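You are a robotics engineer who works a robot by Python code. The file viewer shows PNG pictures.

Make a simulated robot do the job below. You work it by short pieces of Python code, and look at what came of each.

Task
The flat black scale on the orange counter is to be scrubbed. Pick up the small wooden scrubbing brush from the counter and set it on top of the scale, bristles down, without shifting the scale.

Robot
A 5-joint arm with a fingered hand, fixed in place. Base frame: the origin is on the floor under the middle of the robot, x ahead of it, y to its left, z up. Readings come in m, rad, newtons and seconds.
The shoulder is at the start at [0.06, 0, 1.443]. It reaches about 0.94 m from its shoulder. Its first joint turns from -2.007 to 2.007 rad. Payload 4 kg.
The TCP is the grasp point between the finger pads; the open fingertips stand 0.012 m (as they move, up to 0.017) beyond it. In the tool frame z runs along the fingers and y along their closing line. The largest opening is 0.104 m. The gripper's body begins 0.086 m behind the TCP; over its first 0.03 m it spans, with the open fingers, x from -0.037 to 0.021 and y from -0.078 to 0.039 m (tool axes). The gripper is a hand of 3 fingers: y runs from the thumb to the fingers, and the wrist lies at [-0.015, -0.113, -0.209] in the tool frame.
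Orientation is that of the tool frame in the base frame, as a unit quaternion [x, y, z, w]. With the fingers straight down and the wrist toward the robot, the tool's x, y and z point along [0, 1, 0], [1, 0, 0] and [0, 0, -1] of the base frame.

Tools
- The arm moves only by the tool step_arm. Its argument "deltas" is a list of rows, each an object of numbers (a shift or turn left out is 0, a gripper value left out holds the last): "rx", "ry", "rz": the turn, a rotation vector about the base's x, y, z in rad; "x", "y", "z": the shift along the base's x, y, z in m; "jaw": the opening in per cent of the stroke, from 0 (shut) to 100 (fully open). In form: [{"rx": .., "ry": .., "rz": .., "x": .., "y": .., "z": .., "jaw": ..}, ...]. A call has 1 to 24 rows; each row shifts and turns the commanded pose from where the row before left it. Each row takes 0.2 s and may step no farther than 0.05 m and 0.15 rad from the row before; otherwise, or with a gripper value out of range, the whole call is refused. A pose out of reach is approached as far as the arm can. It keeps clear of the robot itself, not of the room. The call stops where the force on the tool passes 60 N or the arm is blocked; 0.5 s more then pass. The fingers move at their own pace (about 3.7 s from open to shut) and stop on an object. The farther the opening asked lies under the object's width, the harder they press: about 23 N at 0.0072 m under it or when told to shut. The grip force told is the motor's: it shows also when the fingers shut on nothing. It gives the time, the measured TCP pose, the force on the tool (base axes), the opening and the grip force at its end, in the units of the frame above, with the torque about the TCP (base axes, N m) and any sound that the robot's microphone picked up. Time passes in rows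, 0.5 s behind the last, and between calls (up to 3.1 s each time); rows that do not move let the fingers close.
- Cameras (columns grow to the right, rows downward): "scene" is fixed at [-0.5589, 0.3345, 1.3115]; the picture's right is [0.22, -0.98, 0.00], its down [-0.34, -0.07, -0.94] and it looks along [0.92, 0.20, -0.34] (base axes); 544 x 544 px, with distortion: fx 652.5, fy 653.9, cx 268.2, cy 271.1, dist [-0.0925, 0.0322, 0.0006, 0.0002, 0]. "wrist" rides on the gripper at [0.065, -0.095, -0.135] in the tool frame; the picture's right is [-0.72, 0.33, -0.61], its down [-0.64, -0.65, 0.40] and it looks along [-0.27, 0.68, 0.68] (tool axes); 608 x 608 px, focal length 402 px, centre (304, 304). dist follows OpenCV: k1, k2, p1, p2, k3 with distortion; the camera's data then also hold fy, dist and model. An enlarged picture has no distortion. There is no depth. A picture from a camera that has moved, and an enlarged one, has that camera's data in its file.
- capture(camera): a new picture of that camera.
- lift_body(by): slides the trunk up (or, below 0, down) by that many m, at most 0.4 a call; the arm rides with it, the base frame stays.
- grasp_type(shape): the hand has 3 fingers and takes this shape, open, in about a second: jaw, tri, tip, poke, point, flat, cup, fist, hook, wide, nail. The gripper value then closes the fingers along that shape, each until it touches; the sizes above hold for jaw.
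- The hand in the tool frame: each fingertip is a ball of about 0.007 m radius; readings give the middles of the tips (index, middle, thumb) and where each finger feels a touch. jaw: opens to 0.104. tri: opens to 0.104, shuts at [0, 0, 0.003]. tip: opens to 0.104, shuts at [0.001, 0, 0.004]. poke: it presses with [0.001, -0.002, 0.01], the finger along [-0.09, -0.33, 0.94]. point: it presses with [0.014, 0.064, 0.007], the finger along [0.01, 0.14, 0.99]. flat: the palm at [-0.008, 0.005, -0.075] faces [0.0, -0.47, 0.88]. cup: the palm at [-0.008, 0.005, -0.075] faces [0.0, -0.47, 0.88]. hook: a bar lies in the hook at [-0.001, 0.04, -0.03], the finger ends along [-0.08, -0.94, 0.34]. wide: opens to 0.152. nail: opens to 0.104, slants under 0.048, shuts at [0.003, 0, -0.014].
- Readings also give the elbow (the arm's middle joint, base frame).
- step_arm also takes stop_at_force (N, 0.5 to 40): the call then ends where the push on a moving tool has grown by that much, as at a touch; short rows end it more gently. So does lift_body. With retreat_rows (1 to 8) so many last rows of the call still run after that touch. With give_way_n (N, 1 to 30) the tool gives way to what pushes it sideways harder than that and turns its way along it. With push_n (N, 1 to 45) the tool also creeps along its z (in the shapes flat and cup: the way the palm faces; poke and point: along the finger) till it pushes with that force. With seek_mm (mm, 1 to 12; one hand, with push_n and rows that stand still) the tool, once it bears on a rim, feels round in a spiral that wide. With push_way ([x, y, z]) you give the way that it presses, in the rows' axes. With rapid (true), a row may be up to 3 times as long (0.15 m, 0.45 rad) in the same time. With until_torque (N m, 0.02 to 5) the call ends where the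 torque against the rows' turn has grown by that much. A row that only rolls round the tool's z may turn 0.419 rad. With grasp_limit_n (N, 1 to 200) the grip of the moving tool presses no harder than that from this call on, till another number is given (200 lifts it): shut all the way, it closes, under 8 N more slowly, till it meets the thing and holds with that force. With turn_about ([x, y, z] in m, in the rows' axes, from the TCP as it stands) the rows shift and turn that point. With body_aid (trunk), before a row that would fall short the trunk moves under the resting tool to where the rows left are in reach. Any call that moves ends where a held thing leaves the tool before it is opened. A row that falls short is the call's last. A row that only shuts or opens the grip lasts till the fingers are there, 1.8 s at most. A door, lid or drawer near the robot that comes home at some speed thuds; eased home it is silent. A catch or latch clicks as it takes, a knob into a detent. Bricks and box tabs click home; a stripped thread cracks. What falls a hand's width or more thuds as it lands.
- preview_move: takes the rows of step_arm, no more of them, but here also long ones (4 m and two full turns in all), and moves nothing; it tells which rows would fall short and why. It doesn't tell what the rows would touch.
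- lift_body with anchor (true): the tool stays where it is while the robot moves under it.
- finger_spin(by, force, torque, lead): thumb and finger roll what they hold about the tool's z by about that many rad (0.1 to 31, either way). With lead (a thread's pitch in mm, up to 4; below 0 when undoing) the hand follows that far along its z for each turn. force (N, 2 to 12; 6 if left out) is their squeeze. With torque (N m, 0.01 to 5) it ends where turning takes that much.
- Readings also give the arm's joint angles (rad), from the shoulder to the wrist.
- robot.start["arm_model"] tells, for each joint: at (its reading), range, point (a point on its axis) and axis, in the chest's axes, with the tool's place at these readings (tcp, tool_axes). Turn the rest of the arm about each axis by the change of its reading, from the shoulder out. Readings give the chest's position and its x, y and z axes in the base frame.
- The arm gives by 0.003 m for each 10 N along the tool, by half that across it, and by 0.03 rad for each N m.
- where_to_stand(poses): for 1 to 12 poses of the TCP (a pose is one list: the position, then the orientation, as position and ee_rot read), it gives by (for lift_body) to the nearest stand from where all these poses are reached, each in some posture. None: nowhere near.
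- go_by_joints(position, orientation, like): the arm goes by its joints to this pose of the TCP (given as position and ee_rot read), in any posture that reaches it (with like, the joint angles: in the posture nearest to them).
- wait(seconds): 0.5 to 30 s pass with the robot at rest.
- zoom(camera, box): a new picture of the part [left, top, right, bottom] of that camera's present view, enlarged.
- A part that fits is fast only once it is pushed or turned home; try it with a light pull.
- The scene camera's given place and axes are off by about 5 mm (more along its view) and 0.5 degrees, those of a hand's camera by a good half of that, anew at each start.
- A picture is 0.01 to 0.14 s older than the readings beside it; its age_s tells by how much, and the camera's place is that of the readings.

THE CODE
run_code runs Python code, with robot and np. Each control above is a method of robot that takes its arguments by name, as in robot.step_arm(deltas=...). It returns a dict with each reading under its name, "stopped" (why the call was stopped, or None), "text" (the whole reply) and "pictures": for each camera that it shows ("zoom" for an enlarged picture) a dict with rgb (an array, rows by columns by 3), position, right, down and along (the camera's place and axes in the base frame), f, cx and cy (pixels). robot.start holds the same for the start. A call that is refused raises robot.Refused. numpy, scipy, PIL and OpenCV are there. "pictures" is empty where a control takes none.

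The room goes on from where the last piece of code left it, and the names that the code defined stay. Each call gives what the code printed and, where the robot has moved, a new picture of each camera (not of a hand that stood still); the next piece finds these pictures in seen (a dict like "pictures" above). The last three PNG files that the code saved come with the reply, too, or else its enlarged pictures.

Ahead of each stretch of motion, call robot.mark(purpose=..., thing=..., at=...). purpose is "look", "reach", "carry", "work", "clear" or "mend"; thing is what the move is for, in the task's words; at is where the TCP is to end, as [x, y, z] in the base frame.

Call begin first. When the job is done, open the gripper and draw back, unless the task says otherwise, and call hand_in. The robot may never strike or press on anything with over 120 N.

Request:
begin()

```text
The code runs in /workdir/runs/start0.
time: 0.0
position: [0.1392, 0.2732, 0.956]
ee_rot: [0.179, 0.952, 0.246, 0.025]
ft_force: [0.5, -0.3, 0.1]
ft_torque: [0.02, 0.01, 0.0]
width: 0.1036
grasp_force: 0.0
shape: jaw
fingertips: [[0.0063, 0.0575, 0.0027], [-0.0105, 0.0595, 0.0043], [-0.0007, -0.0596, 0.0028]]
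joint angles: [-1.227, 1.752, 0.0, 2.246, 0.0, -2.0, 0.044]
elbow: [0.1708, 0.3114, 1.346]
trunk travel left (down, up): [-0.956, 0.034]
chest position: [-0.0005, -0.0004, 1.4428]
chest axes: [[1.0, 0.0, 0.0], [0.0, 1.0, -0.0002], [0.0, 0.0002, 1.0]]
at 0 s; pictures: scene, wrist
```

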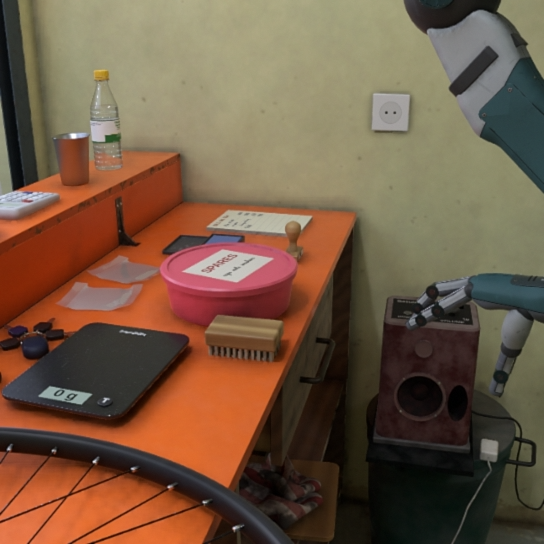

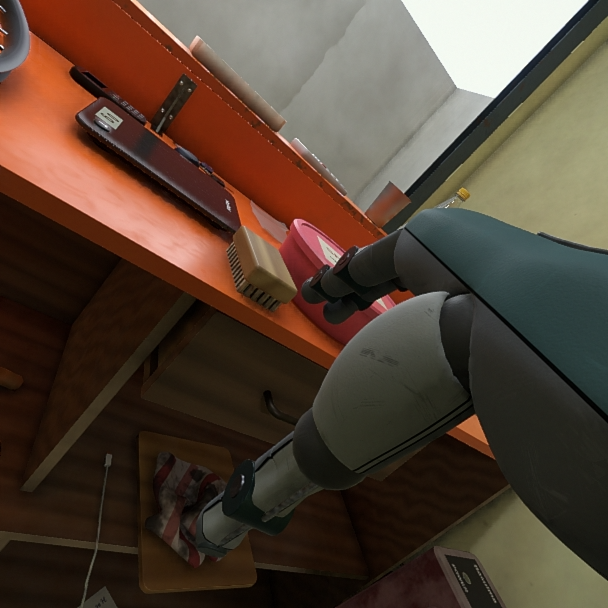

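```python
import json
s=robot.start
for k,v in s.items():
    if k=='pictures':
        for c,p in v.items():
            print(c,{kk:(vv if kk!='rgb' else vv.shape) for kk,vv in p.items()})
    else: print(k,v)
from PIL import Image
z1=robot.zoom(camera='scene',box=[170,270,320,420])
print(z1['text'])
print({k:v for k,v in z1['pictures']['zoom'].items() if k!='rgb'})
z2=robot.zoom(camera='wrist',box=[190,190,340,340])
z3=robot.zoom(camera='scene',box=[0,260,210,470])
print({k:v for k,v in z2['pictures']['zoom'].items() if k!='rgb'})
```

```text
stopped None
text time: 0.0
position: [0.1392, 0.2732, 0.956]
ee_rot: [0.179, 0.952, 0.246, 0.025]
ft_force: [0.5, -0.3, 0.1]
ft_torque: [0.02, 0.01, 0.0]
width: 0.1036
grasp_force: 0.0
shape: jaw
fingertips: [[0.0063, 0.0575, 0.0027], [-0.0105, 0.0595, 0.0043], [-0.0007, -0.0596, 0.0028]]
joint angles: [-1.227, 1.752, 0.0, 2.246, 0.0, -2.0, 0.044]
elbow: [0.1708, 0.3114, 1.346]
trunk travel left (down, up): [-0.956, 0.034]
chest position: [-0.0005, -0.0004, 1.4428]
chest axes: [[1.0, 0.0, 0.0], [0.0, 1.0, -0.0002], [0.0, 0.0002, 1.0]]
time 0.0
position [0.1392, 0.2732, 0.956]
ee_rot [0.179, 0.952, 0.246, 0.025]
ft_force [0.5, -0.3, 0.1]
ft_torque [0.02, 0.01, 0.0]
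width 0.1036
grasp_force 0.0
shape jaw
fingertips [[0.0063, 0.0575, 0.0027], [-0.0105, 0.0595, 0.0043], [-0.0007, -0.0596, 0.0028]]
joint angles [-1.227, 1.752, 0.0, 2.246, 0.0, -2.0, 0.044]
elbow [0.1708, 0.3114, 1.346]
trunk travel left (down, up) [-0.956, 0.034]
chest position [-0.0005, -0.0004, 1.4428]
chest axes [[1.0, 0.0, 0.0], [0.0, 1.0, -0.0002], [0.0, 0.0002, 1.0]]
scene {'position': array([-0.5589,  0.3345,  1.3115]), 'right': array([ 0.2168, -0.9762,  0.    ]), 'down': array([-0.3368, -0.0748, -0.9386]), 'along': array([ 0.9163,  0.2035, -0.345 ]), 'f': 652.5, 'cx': 268.2, 'cy': 271.1, 'fy': 653.9, 'dist': array([-0.0925,  0.0322,  0.0006,  0.0002,  0.    ]), 'model': 'radial', 'age_s': 0.088, 'rgb': (544, 544, 3)}
wrist {'position': array([0.0307, 0.156 , 1.0303]), 'right': array([ 0.6967, -0.2697,  0.6647]), 'down': array([ 0.4376, -0.5744, -0.6917]), 'along': array([ 0.5684,  0.7728, -0.2822]), 'f': 402.2, 'cx': 304.0, 'cy': 304.0, 'age_s': 0.053, 'rgb': (608, 608, 3)}
arm_model {'at': [-1.22749, 1.75144, 0.0, 2.24659, 0.0, -2.00102, 0.04416], 'range': [[-1.95477, 1.95477], [-0.31416, 2.70526], [0.0, 0.0], [0.03491, 2.56563], [0.0, 0.0], [-2.00713, 2.00713], [-3.00197, 3.00197]], 'point': [[0.06, -0.0003, -0.0999], [0.06, -0.0003, 0.0001], [0.0937, 0.094, -0.0182], [0.1701, 0.3078, -0.0976], [0.1495, 0.2501, -0.2002], [0.0882, 0.0786, -0.3582], [0.1096, 0.1386, -0.3871]], 'axis': [[0.0, 0.0002, -1.0], [-0.9417, 0.3365, 0.0001], [0.0, 0.0, 0.0], [-0.9417, 0.3365, 0.0001], [0.0, 0.0, 0.0], [-0.9417, 0.3365, 0.0001], [0.3064, 0.8575, -0.4133]], 'slides': [False, False, False, False, False, False, False], 'tcp': [0.1398, 0.2726, -0.487], 'tool_axes': [[-0.9346, 0.3534, 0.0402], [0.3286, 0.8147, 0.4778], [0.1361, 0.4598, -0.8776]]}
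3.61 times; it has an f, cx and cy of its own
{'position': array([-0.5589,  0.3345,  1.3115]), 'right': array([ 0.2168, -0.9762,  0.    ]), 'down': array([-0.3368, -0.0748, -0.9386]), 'along': array([ 0.9163,  0.2035, -0.345 ]), 'f': 2352.5, 'cx': 356.3, 'cy': 4.3, 'age_s': 0.088}
{'position': array([0.0307, 0.156 , 1.0303]), 'right': array([ 0.6967, -0.2697,  0.6647]), 'down': array([ 0.4376, -0.5744, -0.6917]), 'along': array([ 0.5684,  0.7728, -0.2822]), 'f': 1630.2, 'cx': 462.1, 'cy': 462.1, 'age_s': 0.053}
at 0 s; pictures: 002_zoom.png, 003_zoom.png, 004_zoom.png
```

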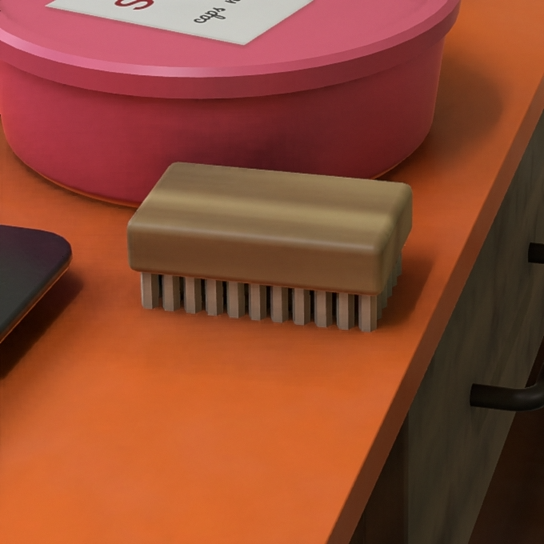

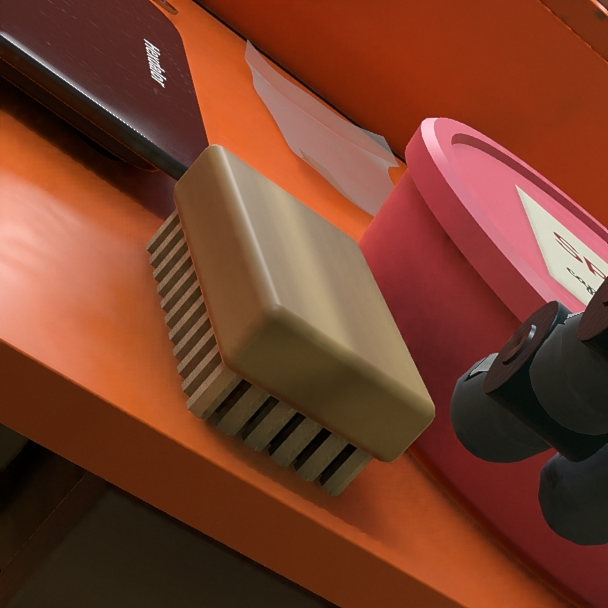

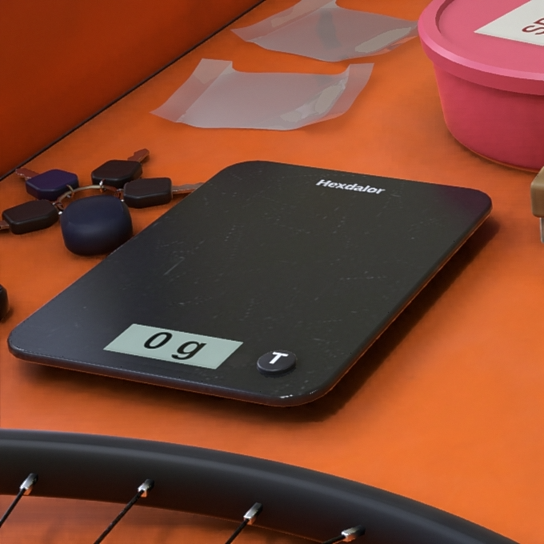

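```python
import cv2
from scipy.spatial.transform import Rotation as R
np.set_printoptions(precision=4,suppress=True)
def ray(p,uv):
    if 'dist' in p:
        K=np.array([[p['f'],0,p['cx']],[0,p.get('fy',p['f']),p['cy']],[0,0,1]])
        x,y=cv2.undistortPoints(np.array([[uv]],float),K,np.array(p['dist']))[0,0]
    else:
        x=(uv[0]-p['cx'])/p['f'];y=(uv[1]-p['cy'])/p['f']
    d=x*p['right']+y*p['down']+p['along']
    return np.array(p['position']),d/np.linalg.norm(d)
def tri(*obs):
    A=np.zeros((3,3));b=np.zeros(3);rs=[]
    for p,uv in obs:
        o,d=ray(p,uv);M=np.eye(3)-np.outer(d,d);A+=M;b+=M@o;rs.append((o,M))
    X=np.linalg.solve(A,b)
    return X,[round(float(np.linalg.norm(M@(X-o))),4) for o,M in rs]
def onz(p,uv,z):
    o,d=ray(p,uv);return o+d*(z-o[2])/d[2]
def proj(p,X):
    v=np.array(X)-p['position'];x=v@p['right']/(v@p['along']);y=v@p['down']/(v@p['along'])
    if 'dist' in p:
        k1,k2,p1,p2,k3=p['dist'];r=x*x+y*y;s=1+k1*r+k2*r*r
        x,y=x*s+2*p1*x*y+p2*(r+2*x*x),y*s+p1*(r+2*y*y)+2*p2*x*y
    return np.array([p['cx']+p['f']*x,p['cy']+p.get('fy',p['f'])*y])
S1=z1['pictures']['zoom'];W1=z2['pictures']['zoom'];S2=z3['pictures']['zoom']
S0=s['pictures']['scene'];W0=s['pictures']['wrist']
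for n,a,b in [('tNL',(132,224),(215,147)),('tNR',(381,251),(275,310)),('tFR',(410,186),(433,405)),('tFL',(174,163),(355,240)),('bNR',(372,330),(199,418)),('bNL',(143,307),(147,248))]:
    print(n,*tri((S1,a),(W1,b)))
print('Hexdalor H',*tri((S2,(319,183)),(W1,(149,42))))
print('Hexdalor r',*tri((S2,(383,192)),(W1,(161,85))))
z4=robot.zoom(camera='wrist',box=[60,70,260,270]);W2=z4['pictures']['zoom']
z5=robot.zoom(camera='scene',box=[140,200,320,380]);S3=z5['pictures']['zoom']
z6=robot.zoom(camera='scene',box=[384,250,544,410]);S4=z6['pictures']['zoom']
```

```text
tNL [0.2122 0.5934 0.9183] [0.0064, 0.0064]
tNR [0.2104 0.496  0.9189] [0.0057, 0.0057]
tFR [0.2637 0.4961 0.921 ] [0.0062, 0.0062]
tFL [0.2664 0.5933 0.9198] [0.0067, 0.0067]
bNR [0.2166 0.5003 0.8823] [0.0057, 0.0057]
bNL [0.2148 0.5906 0.8819] [0.0064, 0.0064]
Hexdalor H [0.2217 0.7252 0.9008] [0.0066, 0.0066]
Hexdalor r [0.2209 0.686  0.9001] [0.0061, 0.0061]
at 0 s; pictures: 005_zoom.png, 006_zoom.png, 007_zoom.png
```

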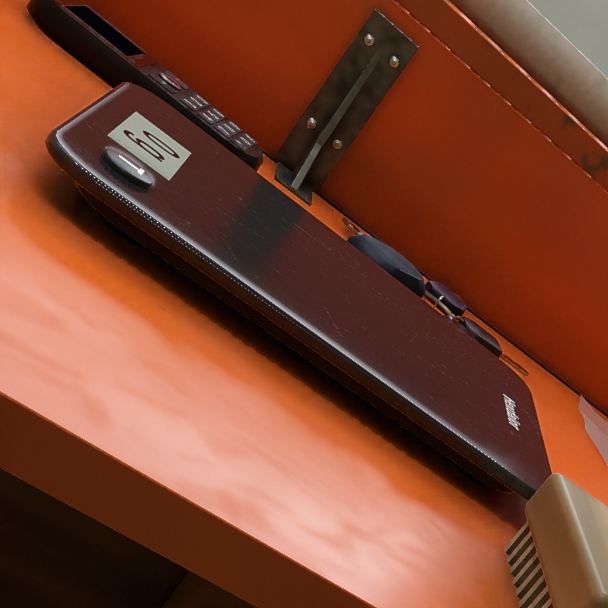

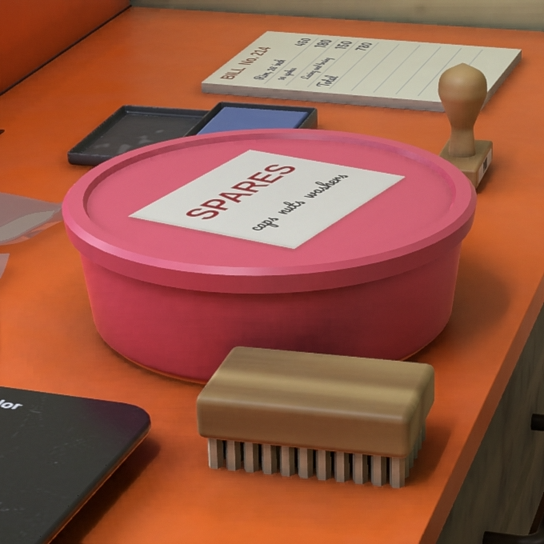

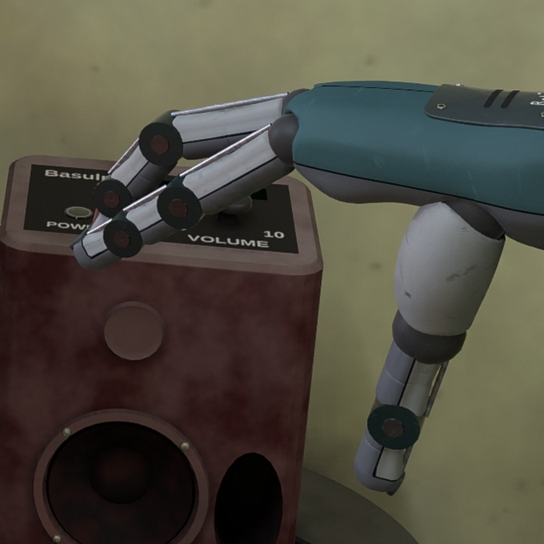

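```python
R0=R.from_quat(s['ee_rot']);P0=np.array(s['position'])
for t in s['fingertips']:
    X=P0+R0.apply(t);print(X,proj(S4,X),proj(W0,X))
from PIL import ImageDraw
def draw(p,pts,fn,r=4,sc=1):
    im=Image.fromarray(p['rgb']).resize((p['rgb'].shape[1]*sc,p['rgb'].shape[0]*sc),Image.LANCZOS);d=ImageDraw.Draw(im)
    for X in pts:
        u,v=proj(p,X)*sc;d.ellipse([u-r,v-r,u+r,v+r],outline=(0,255,0))
    im.save(fn)
tips=[P0+R0.apply(t) for t in s['fingertips']]
draw(S4,tips,'a.png',r=40,sc=2);draw(W0,tips,'b.png',r=25,sc=2)
print('T',*tri((S2,(277,359)),(W2,(130,165))))
for n,a,b in [('d1',(104,349),(137,112)),('d2',(134,324),(191,152)),('d3',(243,342),(168,181)),('d4',(215,369),(108,132))]:
    print(n,*tri((S2,a),(W2,b)))
print(R0.as_matrix())
```

```text
[0.1526 0.3235 0.9813] [ 81.7499 274.811 ] [317.6115 286.9184]
[0.1692 0.3199 0.9802] [ 92.4388 259.2398] [338.7261 305.9398]
[0.1206 0.2257 0.9251] [360.0942 490.6611] [226.0912 519.4383]
T [0.0436 0.6642 0.9016] [0.0051, 0.0051]
d1 [0.0377 0.7499 0.8991] [0.0052, 0.0052]
d2 [0.0608 0.7477 0.8995] [0.0052, 0.0052]
d3 [0.0571 0.6885 0.8991] [0.0055, 0.0055]
d4 [0.0328 0.6901 0.8998] [0.0047, 0.0047]
[[-0.9346  0.3287  0.1357]
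 [ 0.3533  0.8148  0.4597]
 [ 0.0405  0.4776 -0.8777]]
at 0 s; pictures: a.png, b.png
```

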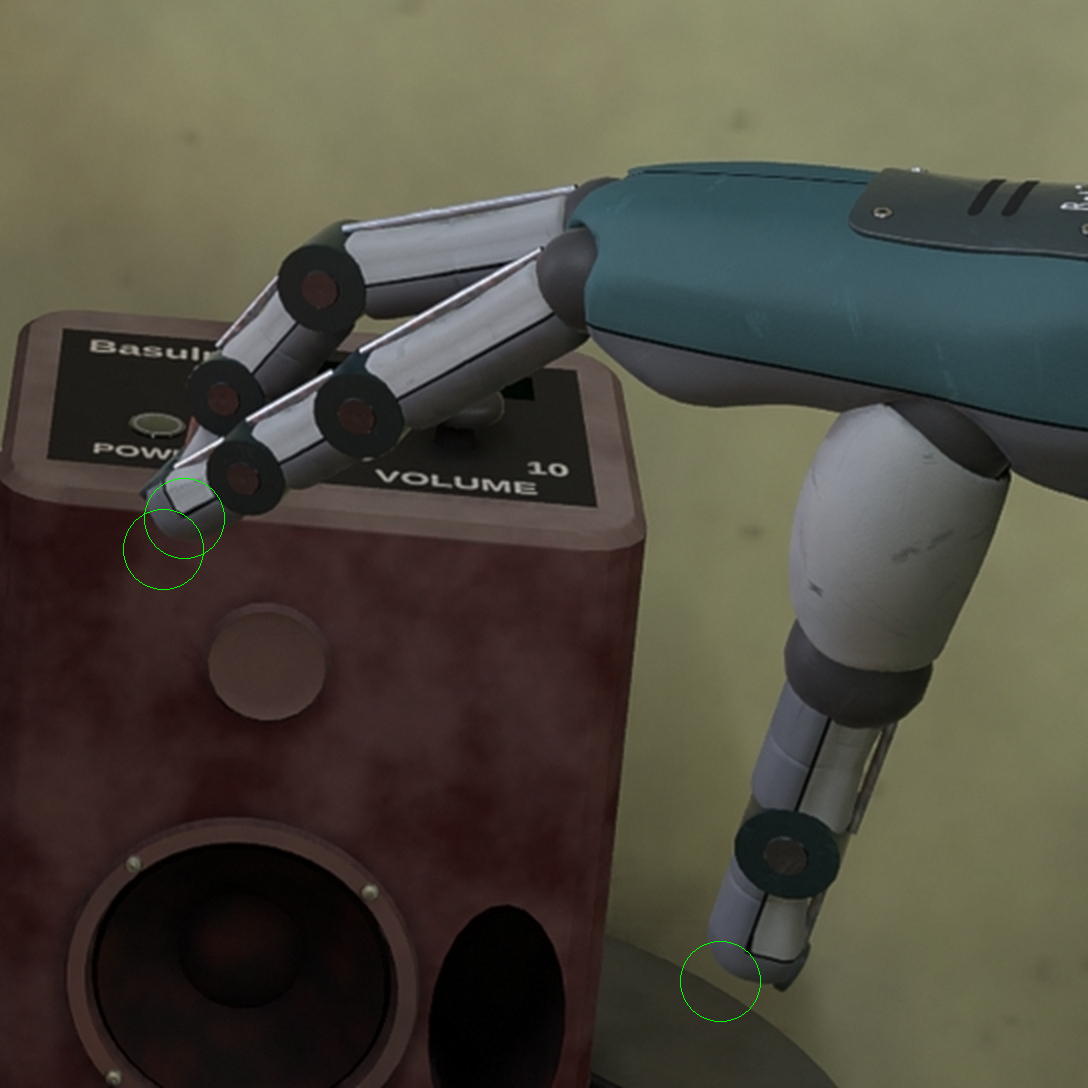

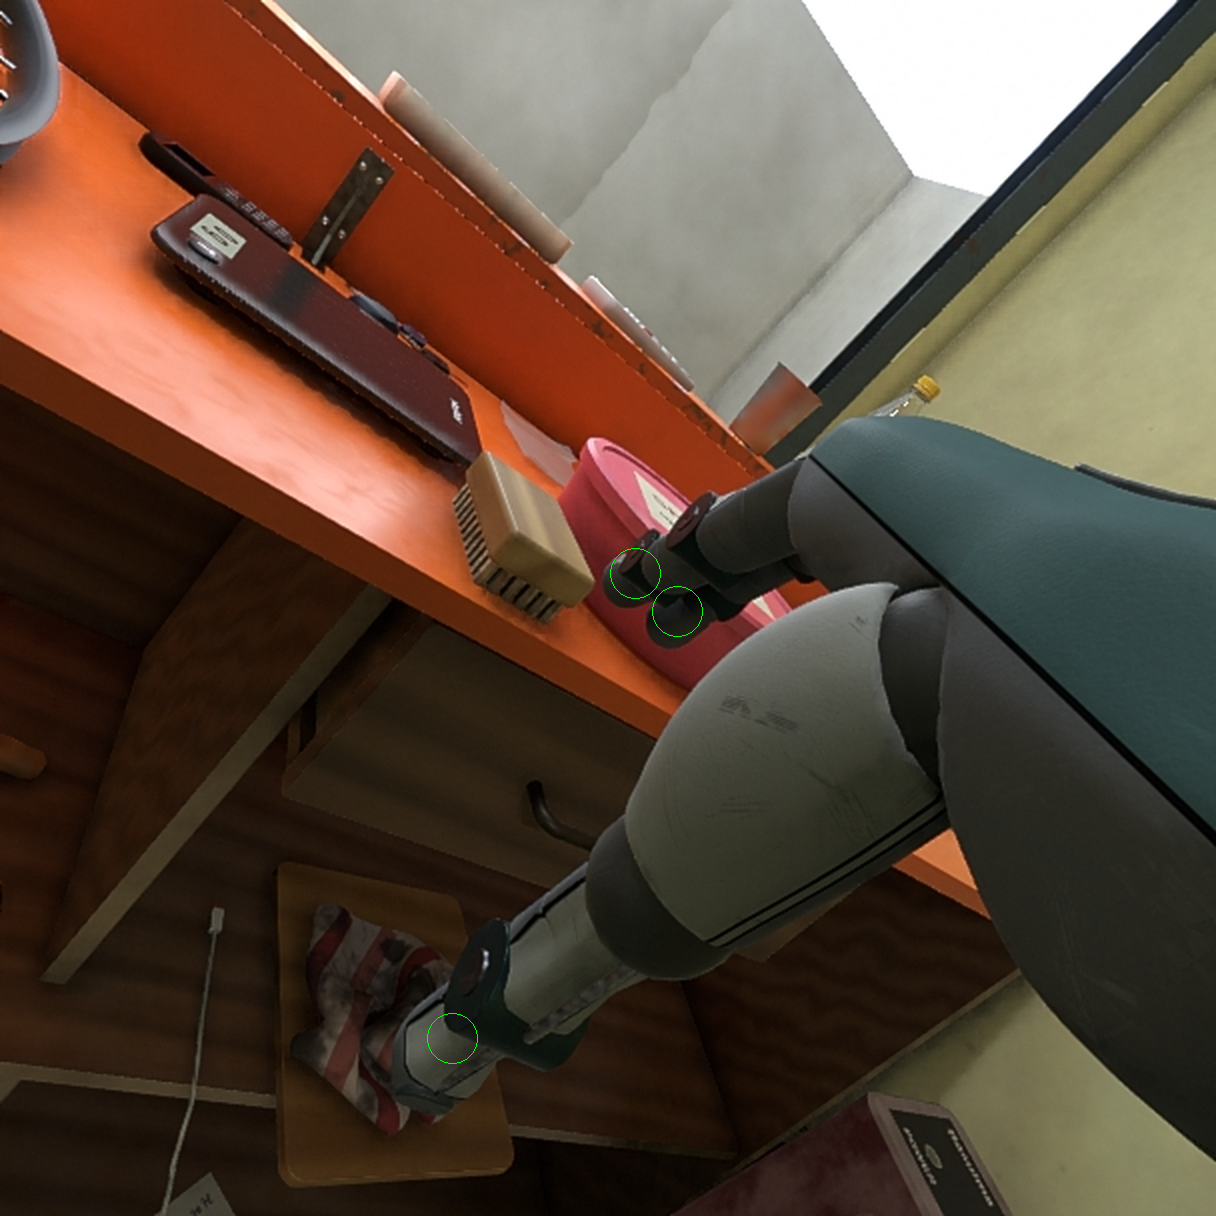

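```python
def corr(p,du,dv):
    # real things appear shifted by (du,dv) rad against the nominal projection
    q=dict(p);Rc=R.from_rotvec(-du*p['down']+dv*p['right'])
    for k in('right','down','along'):q[k]=Rc.apply(p[k])
    return q
cs=lambda p:corr(p,0.006,-0.0098)
print([proj(cs(S4),t)*2 for t in tips])
for n,a,b in [('tNL',(132,224),(215,147)),('tNR',(381,251),(275,310)),('tFR',(410,186),(433,405)),('tFL',(174,163),(355,240)),('bNR',(372,330),(199,418)),('bNL',(143,307),(147,248)),('wNR',(380,294),(226,365))]:
    print(n,*tri((cs(S1),a),(W1,b)))
print('T',*tri((cs(S2),(277,359)),(W2,(130,165))))
X,e=tri((cs(S2),(383,192)),(W1,(161,85)));print(X,e);zs=X[2]
for uv in [(-3,352),(312,402),(500,194),(237,157)]:print('scale',onz(cs(S2),uv,zs))
for uv in [(100,335),(140,368),(200,383),(410,358),(448,320)]:print('tub base',onz(cs(S3),uv,zs-0.018))
for uv in [(63,208),(130,258),(260,275),(400,252),(476,198),(280,128)]:print('tub top',onz(cs(S3),uv,zs-0.018+0.068))
for uv in [(0,178),(260,3)]:print('back',onz(cs(S2),uv,zs-0.018))
for uv in [(328,540),(543,108)]:print('edge',onz(cs(S1),uv,zs-0.018))
am=s['arm_model'];chest=np.array(s['chest position'])
def fk(q):
    T=np.eye(4)
    for i in range(7):
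        ax=np.array(am['axis'][i])
        if np.linalg.norm(ax)<.5:continue
        Ri=R.from_rotvec(ax/np.linalg.norm(ax)*(q[i]-am['at'][i])).as_matrix();pt=np.array(am['point'][i])
        M=np.eye(4);M[:3,:3]=Ri;M[:3,3]=pt-Ri@pt;T=T@M
    return T[:3,:3]@np.array(am['tcp'])+T[:3,3]+chest,T[:3,:3]@np.array(am['tool_axes']).T
from scipy.optimize import least_squares
idx=[0,1,3,5,6]
def full(x):
    q=np.zeros(7);q[idx]=x;return q
def ik_y(P,yd,x0=None):
    x0=np.array([-1.25,1.9,1.2,-.6,0]) if x0 is None else x0
    f=lambda x:np.r_[(fk(full(x))[0]-P)*5,fk(full(x))[1][:,1]-yd]
    r=least_squares(f,x0);return r.x,fk(full(r.x))[1],r.cost
print(ik_y(np.array([.238,.55,.91]),np.array([0,1,0])))
print(ik_y(np.array([.238,.55,.91]),np.array([1,0,0])))
print(ik_y(np.array([.145,.715,.93]),np.array([-.2,.98,0])))
```

```text
[array([189.7208, 507.6577]), array([211.2054, 476.5363]), array([746.3495, 939.3841])]
tNL [0.2128 0.5994 0.9125] [0.0019, 0.0019]
tNR [0.2117 0.5016 0.913 ] [0.0013, 0.0013]
tFR [0.2657 0.5018 0.9147] [0.0015, 0.0015]
tFL [0.2678 0.5995 0.9137] [0.0018, 0.0018]
bNR [0.2183 0.5064 0.8754] [0.0014, 0.0014]
bNL [0.2159 0.5972 0.8754] [0.002, 0.002]
wNR [0.2119 0.502  0.8941] [0.0019, 0.0019]
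T [0.0421 0.6699 0.8967] [0.0015, 0.0015]
[0.2215 0.6928 0.894 ] [0.0014, 0.0014]
scale [0.0252 0.8059 0.894 ]
scale [0.019  0.6419 0.894 ]
scale [0.2367 0.628  0.894 ]
scale [0.2494 0.7978 0.894 ]
tub base [0.3497 0.7019 0.876 ]
tub base [0.3149 0.6668 0.876 ]
tub base [0.3045 0.6307 0.876 ]
tub base [0.3575 0.5323 0.876 ]
tub base [0.4103 0.5225 0.876 ]
tub top [0.3594 0.7226 0.944 ]
tub top [0.2996 0.6633 0.944 ]
tub top [0.2924 0.5935 0.944 ]
tub top [0.3368 0.5332 0.944 ]
tub top [0.4225 0.51   0.944 ]
tub top [0.5162 0.6466 0.944 ]
back [0.2254 0.9441 0.876 ]
back [0.5491 0.9349 0.876 ]
edge [0.0787 0.4903 0.876 ]
edge [0.4474 0.4753 0.876 ]
(array([-1.2567,  1.4319,  1.4765, -0.4517, -0.3971]), array([[-0.9696, -0.    ,  0.2447],
       [ 0.    ,  1.    ,  0.    ],
       [-0.2447,  0.    , -0.9697]]), np.float64(5.933992997685646e-12))
(array([-1.1668,  2.0495,  1.0373, -1.4911,  1.552 ]), array([[-0.0075,  0.9708, -0.2396],
       [ 0.0302,  0.2397,  0.9704],
       [ 0.9995,  0.0001, -0.0311]]), np.float64(0.03262185624814695))
(array([-1.4518,  1.6685,  0.7317,  0.0548, -0.4051]), array([[-0.9487, -0.2   ,  0.2449],
       [-0.1936,  0.9798,  0.05  ],
       [-0.2499,  0.    , -0.9683]]), np.float64(1.9313005064711435e-08))
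at 0 s; pictures: none, as the robot has not moved
```

```python
cur={'P':P0.copy(),'R':R0}
def rows_from(poses,jaws=None,start=None):
    P,Rr=(cur['P'],cur['R']) if start is None else start
    rows=[]
    for i,(p,r) in enumerate(poses):
        d=p-P;rv=(r*Rr.inv()).as_rotvec()
        row=dict(x=float(d[0]),y=float(d[1]),z=float(d[2]),rx=float(rv[0]),ry=float(rv[1]),rz=float(rv[2]))
        if jaws is not None:row['jaw']=float(jaws if np.isscalar(jaws) else jaws[i])
        rows.append(row);P,Rr=p,r
    return rows
def pose(P,yd):
    yd=np.array(yd,float);yd/=np.linalg.norm(yd)
    x,M,c=ik_y(np.array(P),yd);assert c<1e-5,c
    return np.array(P),R.from_matrix(M)
def ease(n):
    t=np.arange(1,n+1)/n;return .3*t+.7*(3*t*t-2*t**3)
def bez(pts,t):
    pts=[np.array(p,float) for p in pts]
    while len(pts)>1:pts=[a*(1-t)+b*t for a,b in zip(pts,pts[1:])]
    return pts[0]
yg=np.array([np.cos(np.radians(89)),np.sin(np.radians(89)),0])
Pg=np.array([.238,.5505,.905]);Rg=pose(Pg,yg)[1]
Ppre=Pg+np.array([-.008,-.005,.055])
y0=R0.as_matrix()[:,1]
poses=[pose(bez([P0,[.17,.37,.99],[.222,.52,1.01],Ppre],t),y0*(1-t)+yg*t) for t in ease(13)]
rows=rows_from(poses,jaws=86)
for r in rows:print({k:round(v,3) for k,v in r.items()})
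print(robot.preview_move(deltas=rows)['text'])
Pp=np.array([.15,.715,.925]);ang=np.arctan2(Pp[1],Pp[0]-.06)-np.arctan2(Pg[1],Pg[0]-.06)
Rp=R.from_rotvec([0,0,ang])*Rg
print(robot.preview_move(deltas=rows_from([poses[-1],(Pg,Rg),(Pg+[0,0,.06],Rg),(Pp+[0,0,.04],Rp),(Pp,Rp),(Pp-[0,0,.01],Rp)]))['text'])
```

```text
{'x': 0.003, 'y': 0.01, 'z': 0.004, 'rx': -0.019, 'ry': -0.004, 'rz': 0.008, 'jaw': 86.0}
{'x': 0.006, 'y': 0.017, 'z': 0.005, 'rx': -0.031, 'ry': -0.009, 'rz': 0.013, 'jaw': 86.0}
{'x': 0.008, 'y': 0.024, 'z': 0.006, 'rx': -0.041, 'ry': -0.012, 'rz': 0.018, 'jaw': 86.0}
{'x': 0.01, 'y': 0.029, 'z': 0.007, 'rx': -0.049, 'ry': -0.015, 'rz': 0.022, 'jaw': 86.0}
{'x': 0.011, 'y': 0.032, 'z': 0.006, 'rx': -0.055, 'ry': -0.017, 'rz': 0.026, 'jaw': 86.0}
{'x': 0.011, 'y': 0.034, 'z': 0.004, 'rx': -0.058, 'ry': -0.018, 'rz': 0.029, 'jaw': 86.0}
{'x': 0.011, 'y': 0.033, 'z': 0.002, 'rx': -0.058, 'ry': -0.018, 'rz': 0.031, 'jaw': 86.0}
{'x': 0.01, 'y': 0.029, 'z': -0.001, 'rx': -0.056, 'ry': -0.017, 'rz': 0.031, 'jaw': 86.0}
{'x': 0.008, 'y': 0.024, 'z': -0.004, 'rx': -0.051, 'ry': -0.014, 'rz': 0.03, 'jaw': 86.0}
{'x': 0.006, 'y': 0.018, 'z': -0.006, 'rx': -0.045, 'ry': -0.012, 'rz': 0.028, 'jaw': 86.0}
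{'x': 0.004, 'y': 0.012, 'z': -0.007, 'rx': -0.037, 'ry': -0.009, 'rz': 0.023, 'jaw': 86.0}
{'x': 0.002, 'y': 0.007, 'z': -0.007, 'rx': -0.028, 'ry': -0.006, 'rz': 0.018, 'jaw': 86.0}
{'x': 0.001, 'y': 0.003, 'z': -0.005, 'rx': -0.017, 'ry': -0.003, 'rz': 0.011, 'jaw': 86.0}
would fall short: row 1, 2, 3, 4, 5, 6, 7, 8, 9, 12 (row 1: the arm would meet the robot's body; short by 0.006 m and 0.017 rad; another posture of the arm reaches the last pose; with body_aid the robot looks for a place from which the rows are in reach)
fingertips at the last pose, as now bent (base frame): [[0.227, 0.603, 0.956], [0.243, 0.604, 0.959], [0.23, 0.486, 0.958]]
would fall short: row 1 (row 1: the arm would meet the robot's body; short by 0.269 m and 0.593 rad; another posture of the arm reaches the last pose; with body_aid the robot looks for a place from which the rows are in reach)
fingertips at the last pose, as now bent (base frame): [[0.136, 0.771, 0.911], [0.152, 0.775, 0.914], [0.161, 0.656, 0.913]]
at 0 s; pictures: scene, wrist
```

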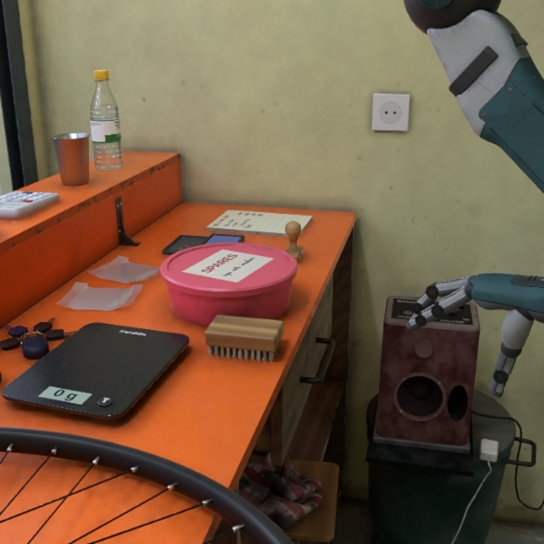

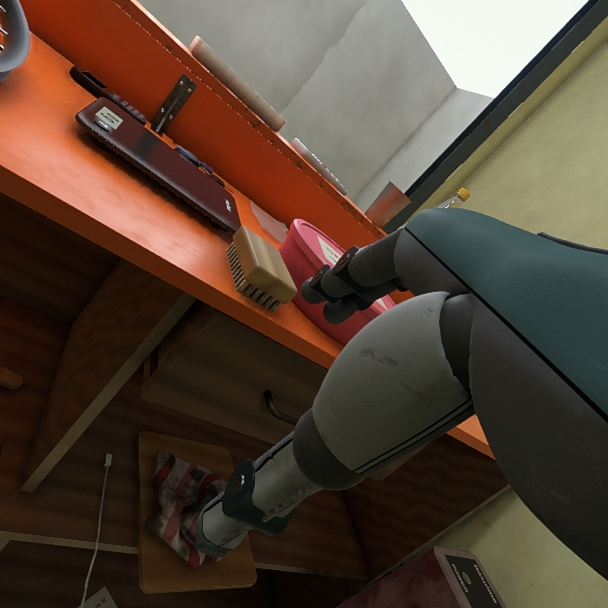

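```python
for p,r in poses:
    print(ik_y(p,r.as_matrix()[:,1])[0])
def pv(rows):return robot.preview_move(deltas=rows)['text'].split('\nfingertips')[0]
rad=np.array([.3365,.9417,0])
print('zero',pv([dict(x=0.)]))
print('rad1',pv([dict(x=.0034,y=.0094)]))
print('rad4',pv([dict(x=.0135,y=.0377)]))
print('rad4x4',pv([dict(x=.0135,y=.0377)]*4))
qa=np.array(am['at'])[idx];qb=ik_y(Ppre,yg)[0]
pj=[fk(full(qa+(qb-qa)*t)) for t in ease(13)]
pj=[(p,R.from_matrix(M)) for p,M in pj]
print(np.array([p for p,_ in pj]))
print('joint',pv(rows_from(pj)))
```

```text
[-1.2315  1.7034  2.2581 -1.9482  0.0333]
[-1.2353  1.6303  2.2706 -1.8615  0.0127]
[-1.2397  1.5369  2.275  -1.738  -0.0155]
[-1.244   1.435   2.2615 -1.5813 -0.0504]
[-1.248   1.3398  2.2231 -1.4015 -0.0906]
[-1.2515  1.2652  2.1583 -1.2133 -0.1343]
[-1.2545  1.2189  2.0719 -1.0312 -0.1792]
[-1.2572  1.2007  1.9736 -0.8667 -0.2232]
[-1.2595  1.2046  1.8743 -0.7268 -0.2639]
[-1.2614  1.2223  1.7841 -0.6151 -0.2996]
[-1.2631  1.2454  1.7105 -0.5322 -0.3288]
[-1.2645  1.2672  1.6575 -0.4765 -0.3504]
[-1.2653  1.2822  1.6264 -0.4453 -0.3635]
zero every row is in reach
rad1 every row is in reach
rad4 every row is in reach
rad4x4 every row is in reach
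[[0.1426 0.281  0.9487]
 [0.1479 0.2955 0.9382]
 [0.155  0.3151 0.9263]
 [0.1635 0.3391 0.9152]
 [0.173  0.3664 0.9065]
 [0.183  0.3958 0.9019]
 [0.193  0.4259 0.902 ]
 [0.2024 0.455  0.907 ]
 [0.2108 0.4818 0.9162]
 [0.218  0.5049 0.9281]
 [0.2236 0.5236 0.9408]
 [0.2276 0.5373 0.9522]
 [0.23   0.5455 0.96  ]]
joint every row is in reach
at 0 s; pictures: scene, wrist
```

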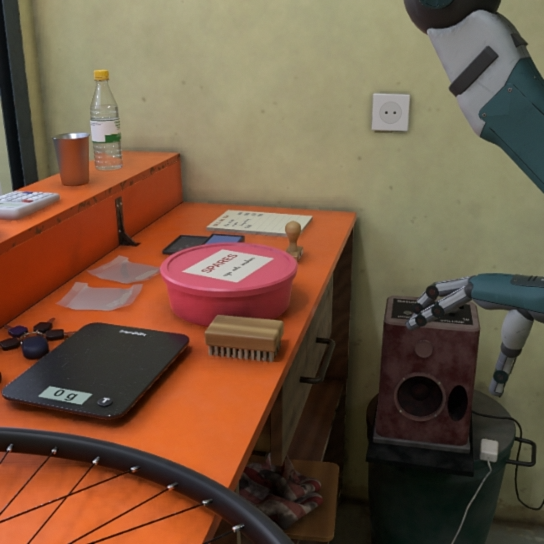

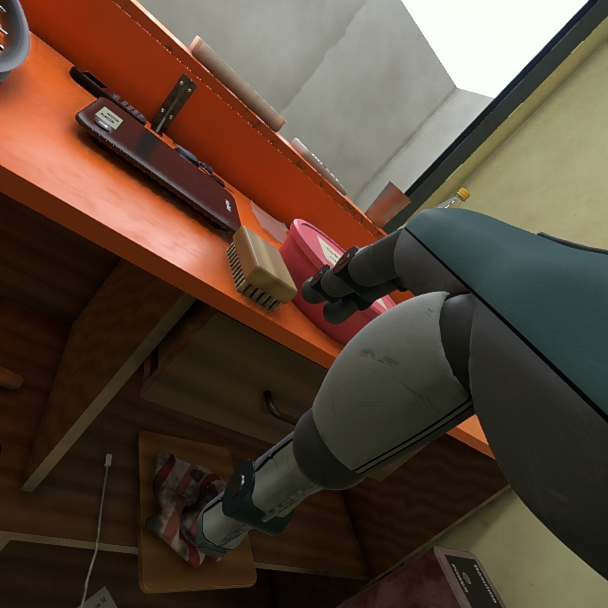

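```python
for c1,c2 in [([.17,.37,.945],[.218,.51,.99]),([.17,.37,.93],[.218,.51,.985])]:
    poses=[pose(bez([P0,c1,c2,Ppre],t),y0*(1-t)+yg*t) for t in ease(13)]
    rows=rows_from(poses,jaws=86)
    print(np.array([p for p,_ in poses]).T)
    print(pv(rows))
print(pv(rows+rows_from([(Pg,Rg),(Pg+[0,0,.06],Rg),(Pp+[0,0,.04],Rp),(Pp,Rp),(Pp-[0,0,.01],Rp)],start=poses[-1])))
```

```text
[[0.1425 0.148  0.1555 0.1647 0.1752 0.1862 0.197  0.2068 0.2151 0.2214
  0.2259 0.2286 0.23  ]
 [0.2835 0.3005 0.3236 0.3517 0.3832 0.4161 0.4481 0.4771 0.5015 0.5203
  0.5334 0.5414 0.5455]
 [0.955  0.9543 0.9545 0.9562 0.9593 0.9632 0.9669 0.9696 0.9705 0.9693
  0.9664 0.9629 0.96  ]]
every row is in reach
[[0.1425 0.148  0.1555 0.1647 0.1752 0.1862 0.197  0.2068 0.2151 0.2214
  0.2259 0.2286 0.23  ]
 [0.2835 0.3005 0.3236 0.3517 0.3832 0.4161 0.4481 0.4771 0.5015 0.5203
  0.5334 0.5414 0.5455]
 [0.9536 0.9508 0.949  0.9492 0.9514 0.9554 0.9599 0.9639 0.9663 0.9666
  0.965  0.9623 0.96  ]]
every row is in reach
every row is in reach
at 0 s; pictures: scene, wrist
```

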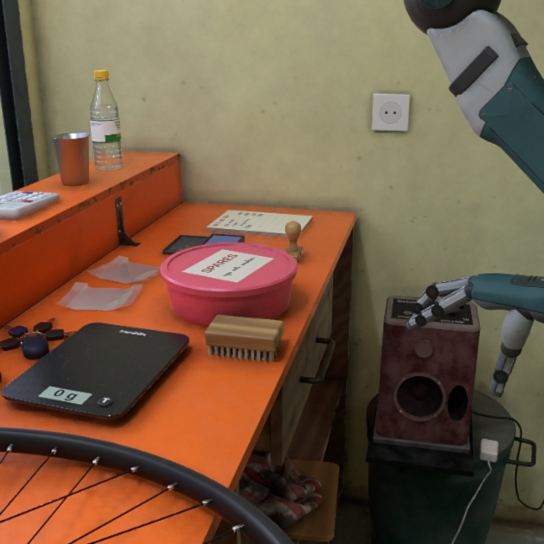

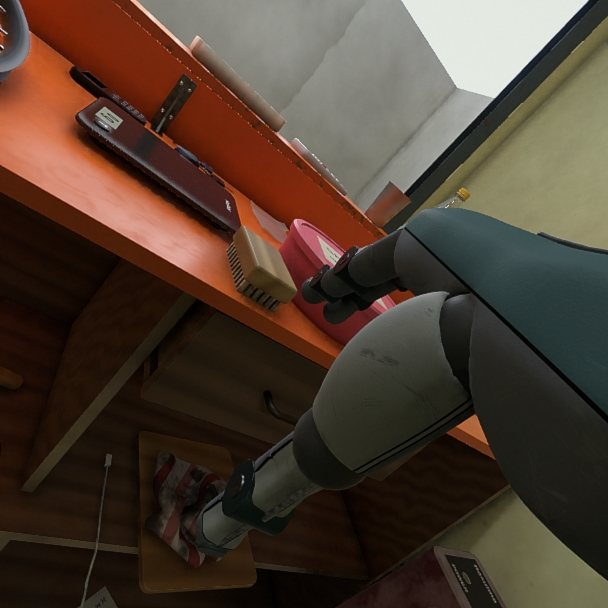

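```python
def go(poses,jaws=None,**kw):
    r=robot.step_arm(deltas=rows_from(poses,jaws),**kw)
    if r['stopped']:cur['P']=np.array(r['position']);cur['R']=R.from_quat(r['ee_rot'])
    else:cur['P'],cur['R']=poses[-1]
    print(r['text']);return r
poses=[pose(bez([P0,[.17,.37,.945],[.218,.51,.99],Ppre],t),y0*(1-t)+yg*t) for t in ease(13)]
robot.mark(purpose='reach',thing='small wooden scrubbing brush',at=Pg.tolist())
r=robot.grasp_type(shape='wide');print(r['text'])
r=go(poses,86)
za=robot.zoom(camera='scene',box=[160,220,330,390])['pictures']['zoom']
```

```text
time: 0.9
position: [0.1392, 0.2732, 0.956]
ee_rot: [0.179, 0.952, 0.246, 0.025]
ft_force: [0.3, 0.0, -0.5]
ft_torque: [-0.02, 0.01, -0.02]
width: 0.1474
grasp_force: 0.0
shape: wide
fingertips: [[0.006, 0.0823, -0.0122], [-0.0112, 0.0805, -0.0107], [-0.0001, -0.0832, -0.014]]
joint angles: [-1.227, 1.751, 0.0, 2.246, 0.0, -2.002, 0.044]
elbow: [0.1708, 0.3114, 1.346]
trunk travel left (down, up): [-0.956, 0.034]
chest position: [-0.0005, -0.0004, 1.4428]
chest axes: [[1.0, 0.0, 0.0], [0.0, 1.0, -0.0002], [0.0, 0.0002, 1.0]]
time: 4.2
position: [0.2311, 0.5463, 0.9594]
ee_rot: [0.008, 0.994, -0.003, 0.113]
ft_force: [-0.1, 0.8, 0.3]
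ft_torque: [0.02, 0.01, -0.03]
width: 0.1306
grasp_force: 0.1
shape: wide
fingertips: [[0.0068, 0.0713, -0.0056], [-0.0113, 0.0715, -0.0038], [0.0002, -0.073, -0.0057]]
joint angles: [-1.265, 1.283, 0.0, 1.628, 0.0, -0.443, -0.365]
elbow: [0.1619, 0.3188, 1.5017]
joints allow a turn about the tool's z of: [0.0, 0.0]
trunk travel left (down, up): [-0.956, 0.034]
chest position: [-0.0006, -0.0004, 1.4428]
chest axes: [[1.0, 0.0, 0.0001], [0.0, 1.0, -0.0002], [-0.0001, 0.0002, 1.0]]
at 4 s; pictures: scene, wrist, 023_zoom.png
```

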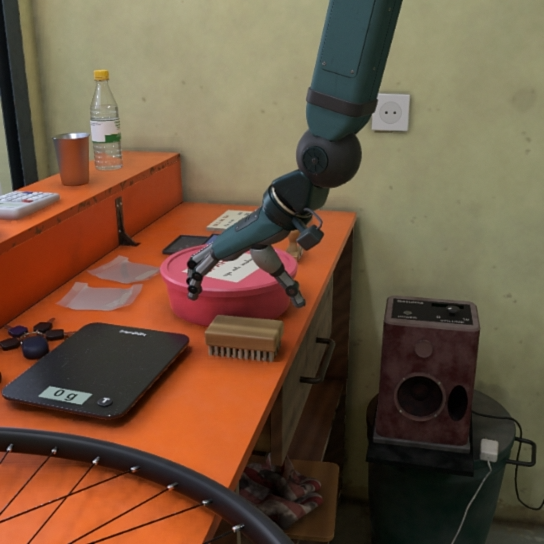

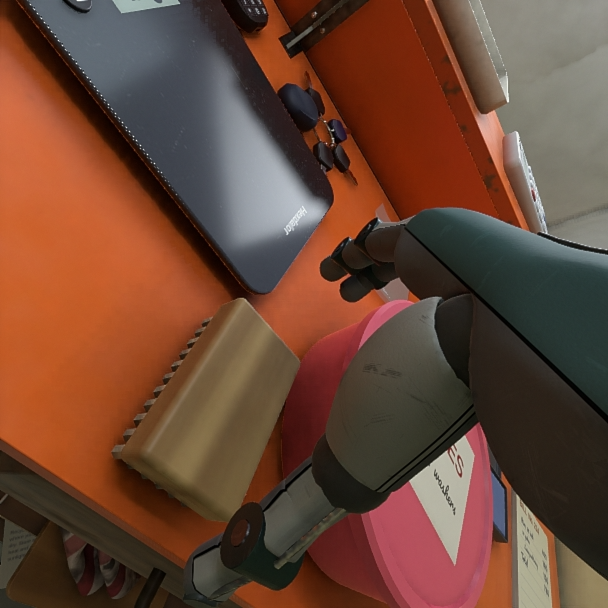

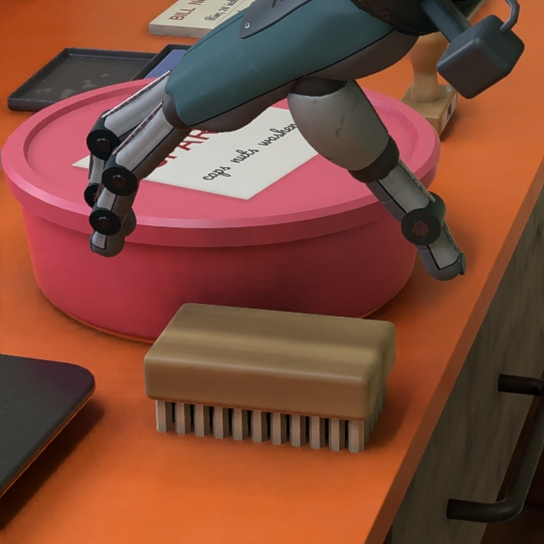

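```python
W3=seen['wrist'];rpre=r
for n,a,b,c in [('tNL',(132,224),(215,147),(243,299)),('tNR',(381,251),(275,310),(142,458)),('tFR',(410,186),(433,405),(232,516)),('tFL',(174,163),(355,240),(299,362)),('bNR',(372,330),(199,418),(113,455))]:
    print(n,*tri((cs(S1),a),(W1,b),(W3,c)),'|',*tri((W1,b),(W3,c)))
print('r',*tri((cs(S2),(383,192)),(W1,(161,85)),(W3,(286,234))))
def box(c,ang,L,Wd,z0,z1):
    u=np.array([np.cos(ang),np.sin(ang),0]);v=np.array([u[1],-u[0],0])
    return [np.array([c[0],c[1],z])+a*L/2*u+b*Wd/2*v for z in(z0,z1) for a,b in[(1,1),(1,-1),(-1,-1),(-1,1)]]
def drawbox(p,B,fn,pts=(),sc=2,r=10):
    im=Image.fromarray(p['rgb']).resize((p['rgb'].shape[1]*sc,p['rgb'].shape[0]*sc),Image.LANCZOS);d=ImageDraw.Draw(im)
    q=[tuple(proj(p,X)*sc) for X in B]
    for i in range(4):
        for a,b in[(i,(i+1)%4),(i+4,(i+1)%4+4),(i,i+4)]:d.line([q[a],q[b]],fill=(0,255,0))
    for X in pts:
        u,v=proj(p,X)*sc;d.ellipse([u-r,v-r,u+r,v+r],outline=(0,255,255))
    im.save(fn)
def tipsof(r):return [np.array(r['position'])+R.from_quat(r['ee_rot']).apply(t) for t in r['fingertips']]
B=box((.2395,.5505),np.radians(89),.100,.058,.893,.914)
drawbox(W3,B,'a.png',tipsof(r));drawbox(cs(za),B,'b.png',tipsof(r));drawbox(W1,B,'c.png',sc=1)
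print(tipsof(r))
```

```text
tNL [0.2121 0.5983 0.9124] [0.0025, 0.0015, 0.0012] | [0.2118 0.5981 0.9111] [0.0003, 0.0003]
tNR [0.2113 0.5005 0.9132] [0.0017, 0.0013, 0.0012] | [0.211  0.4997 0.9126] [0.0008, 0.0008]
tFR [0.265  0.5015 0.9148] [0.0018, 0.0013, 0.0005] | [0.2653 0.502  0.9133] [0.0001, 0.0001]
tFL [0.2669 0.598  0.9135] [0.0027, 0.0012, 0.0017] | [0.2657 0.5961 0.9131] [0.0004, 0.0004]
bNR [0.2163 0.5048 0.8762] [0.0022, 0.0013, 0.0013] | [0.2161 0.504  0.8752] [0.0004, 0.0004]
r [0.2214 0.6921 0.8936] [0.002, 0.001, 0.0013]
[array([0.2244, 0.6177, 0.963 ]), array([0.2424, 0.6176, 0.9653]), array([0.2284, 0.4734, 0.9652])]
at 4 s; pictures: a.png, b.png, c.png
```

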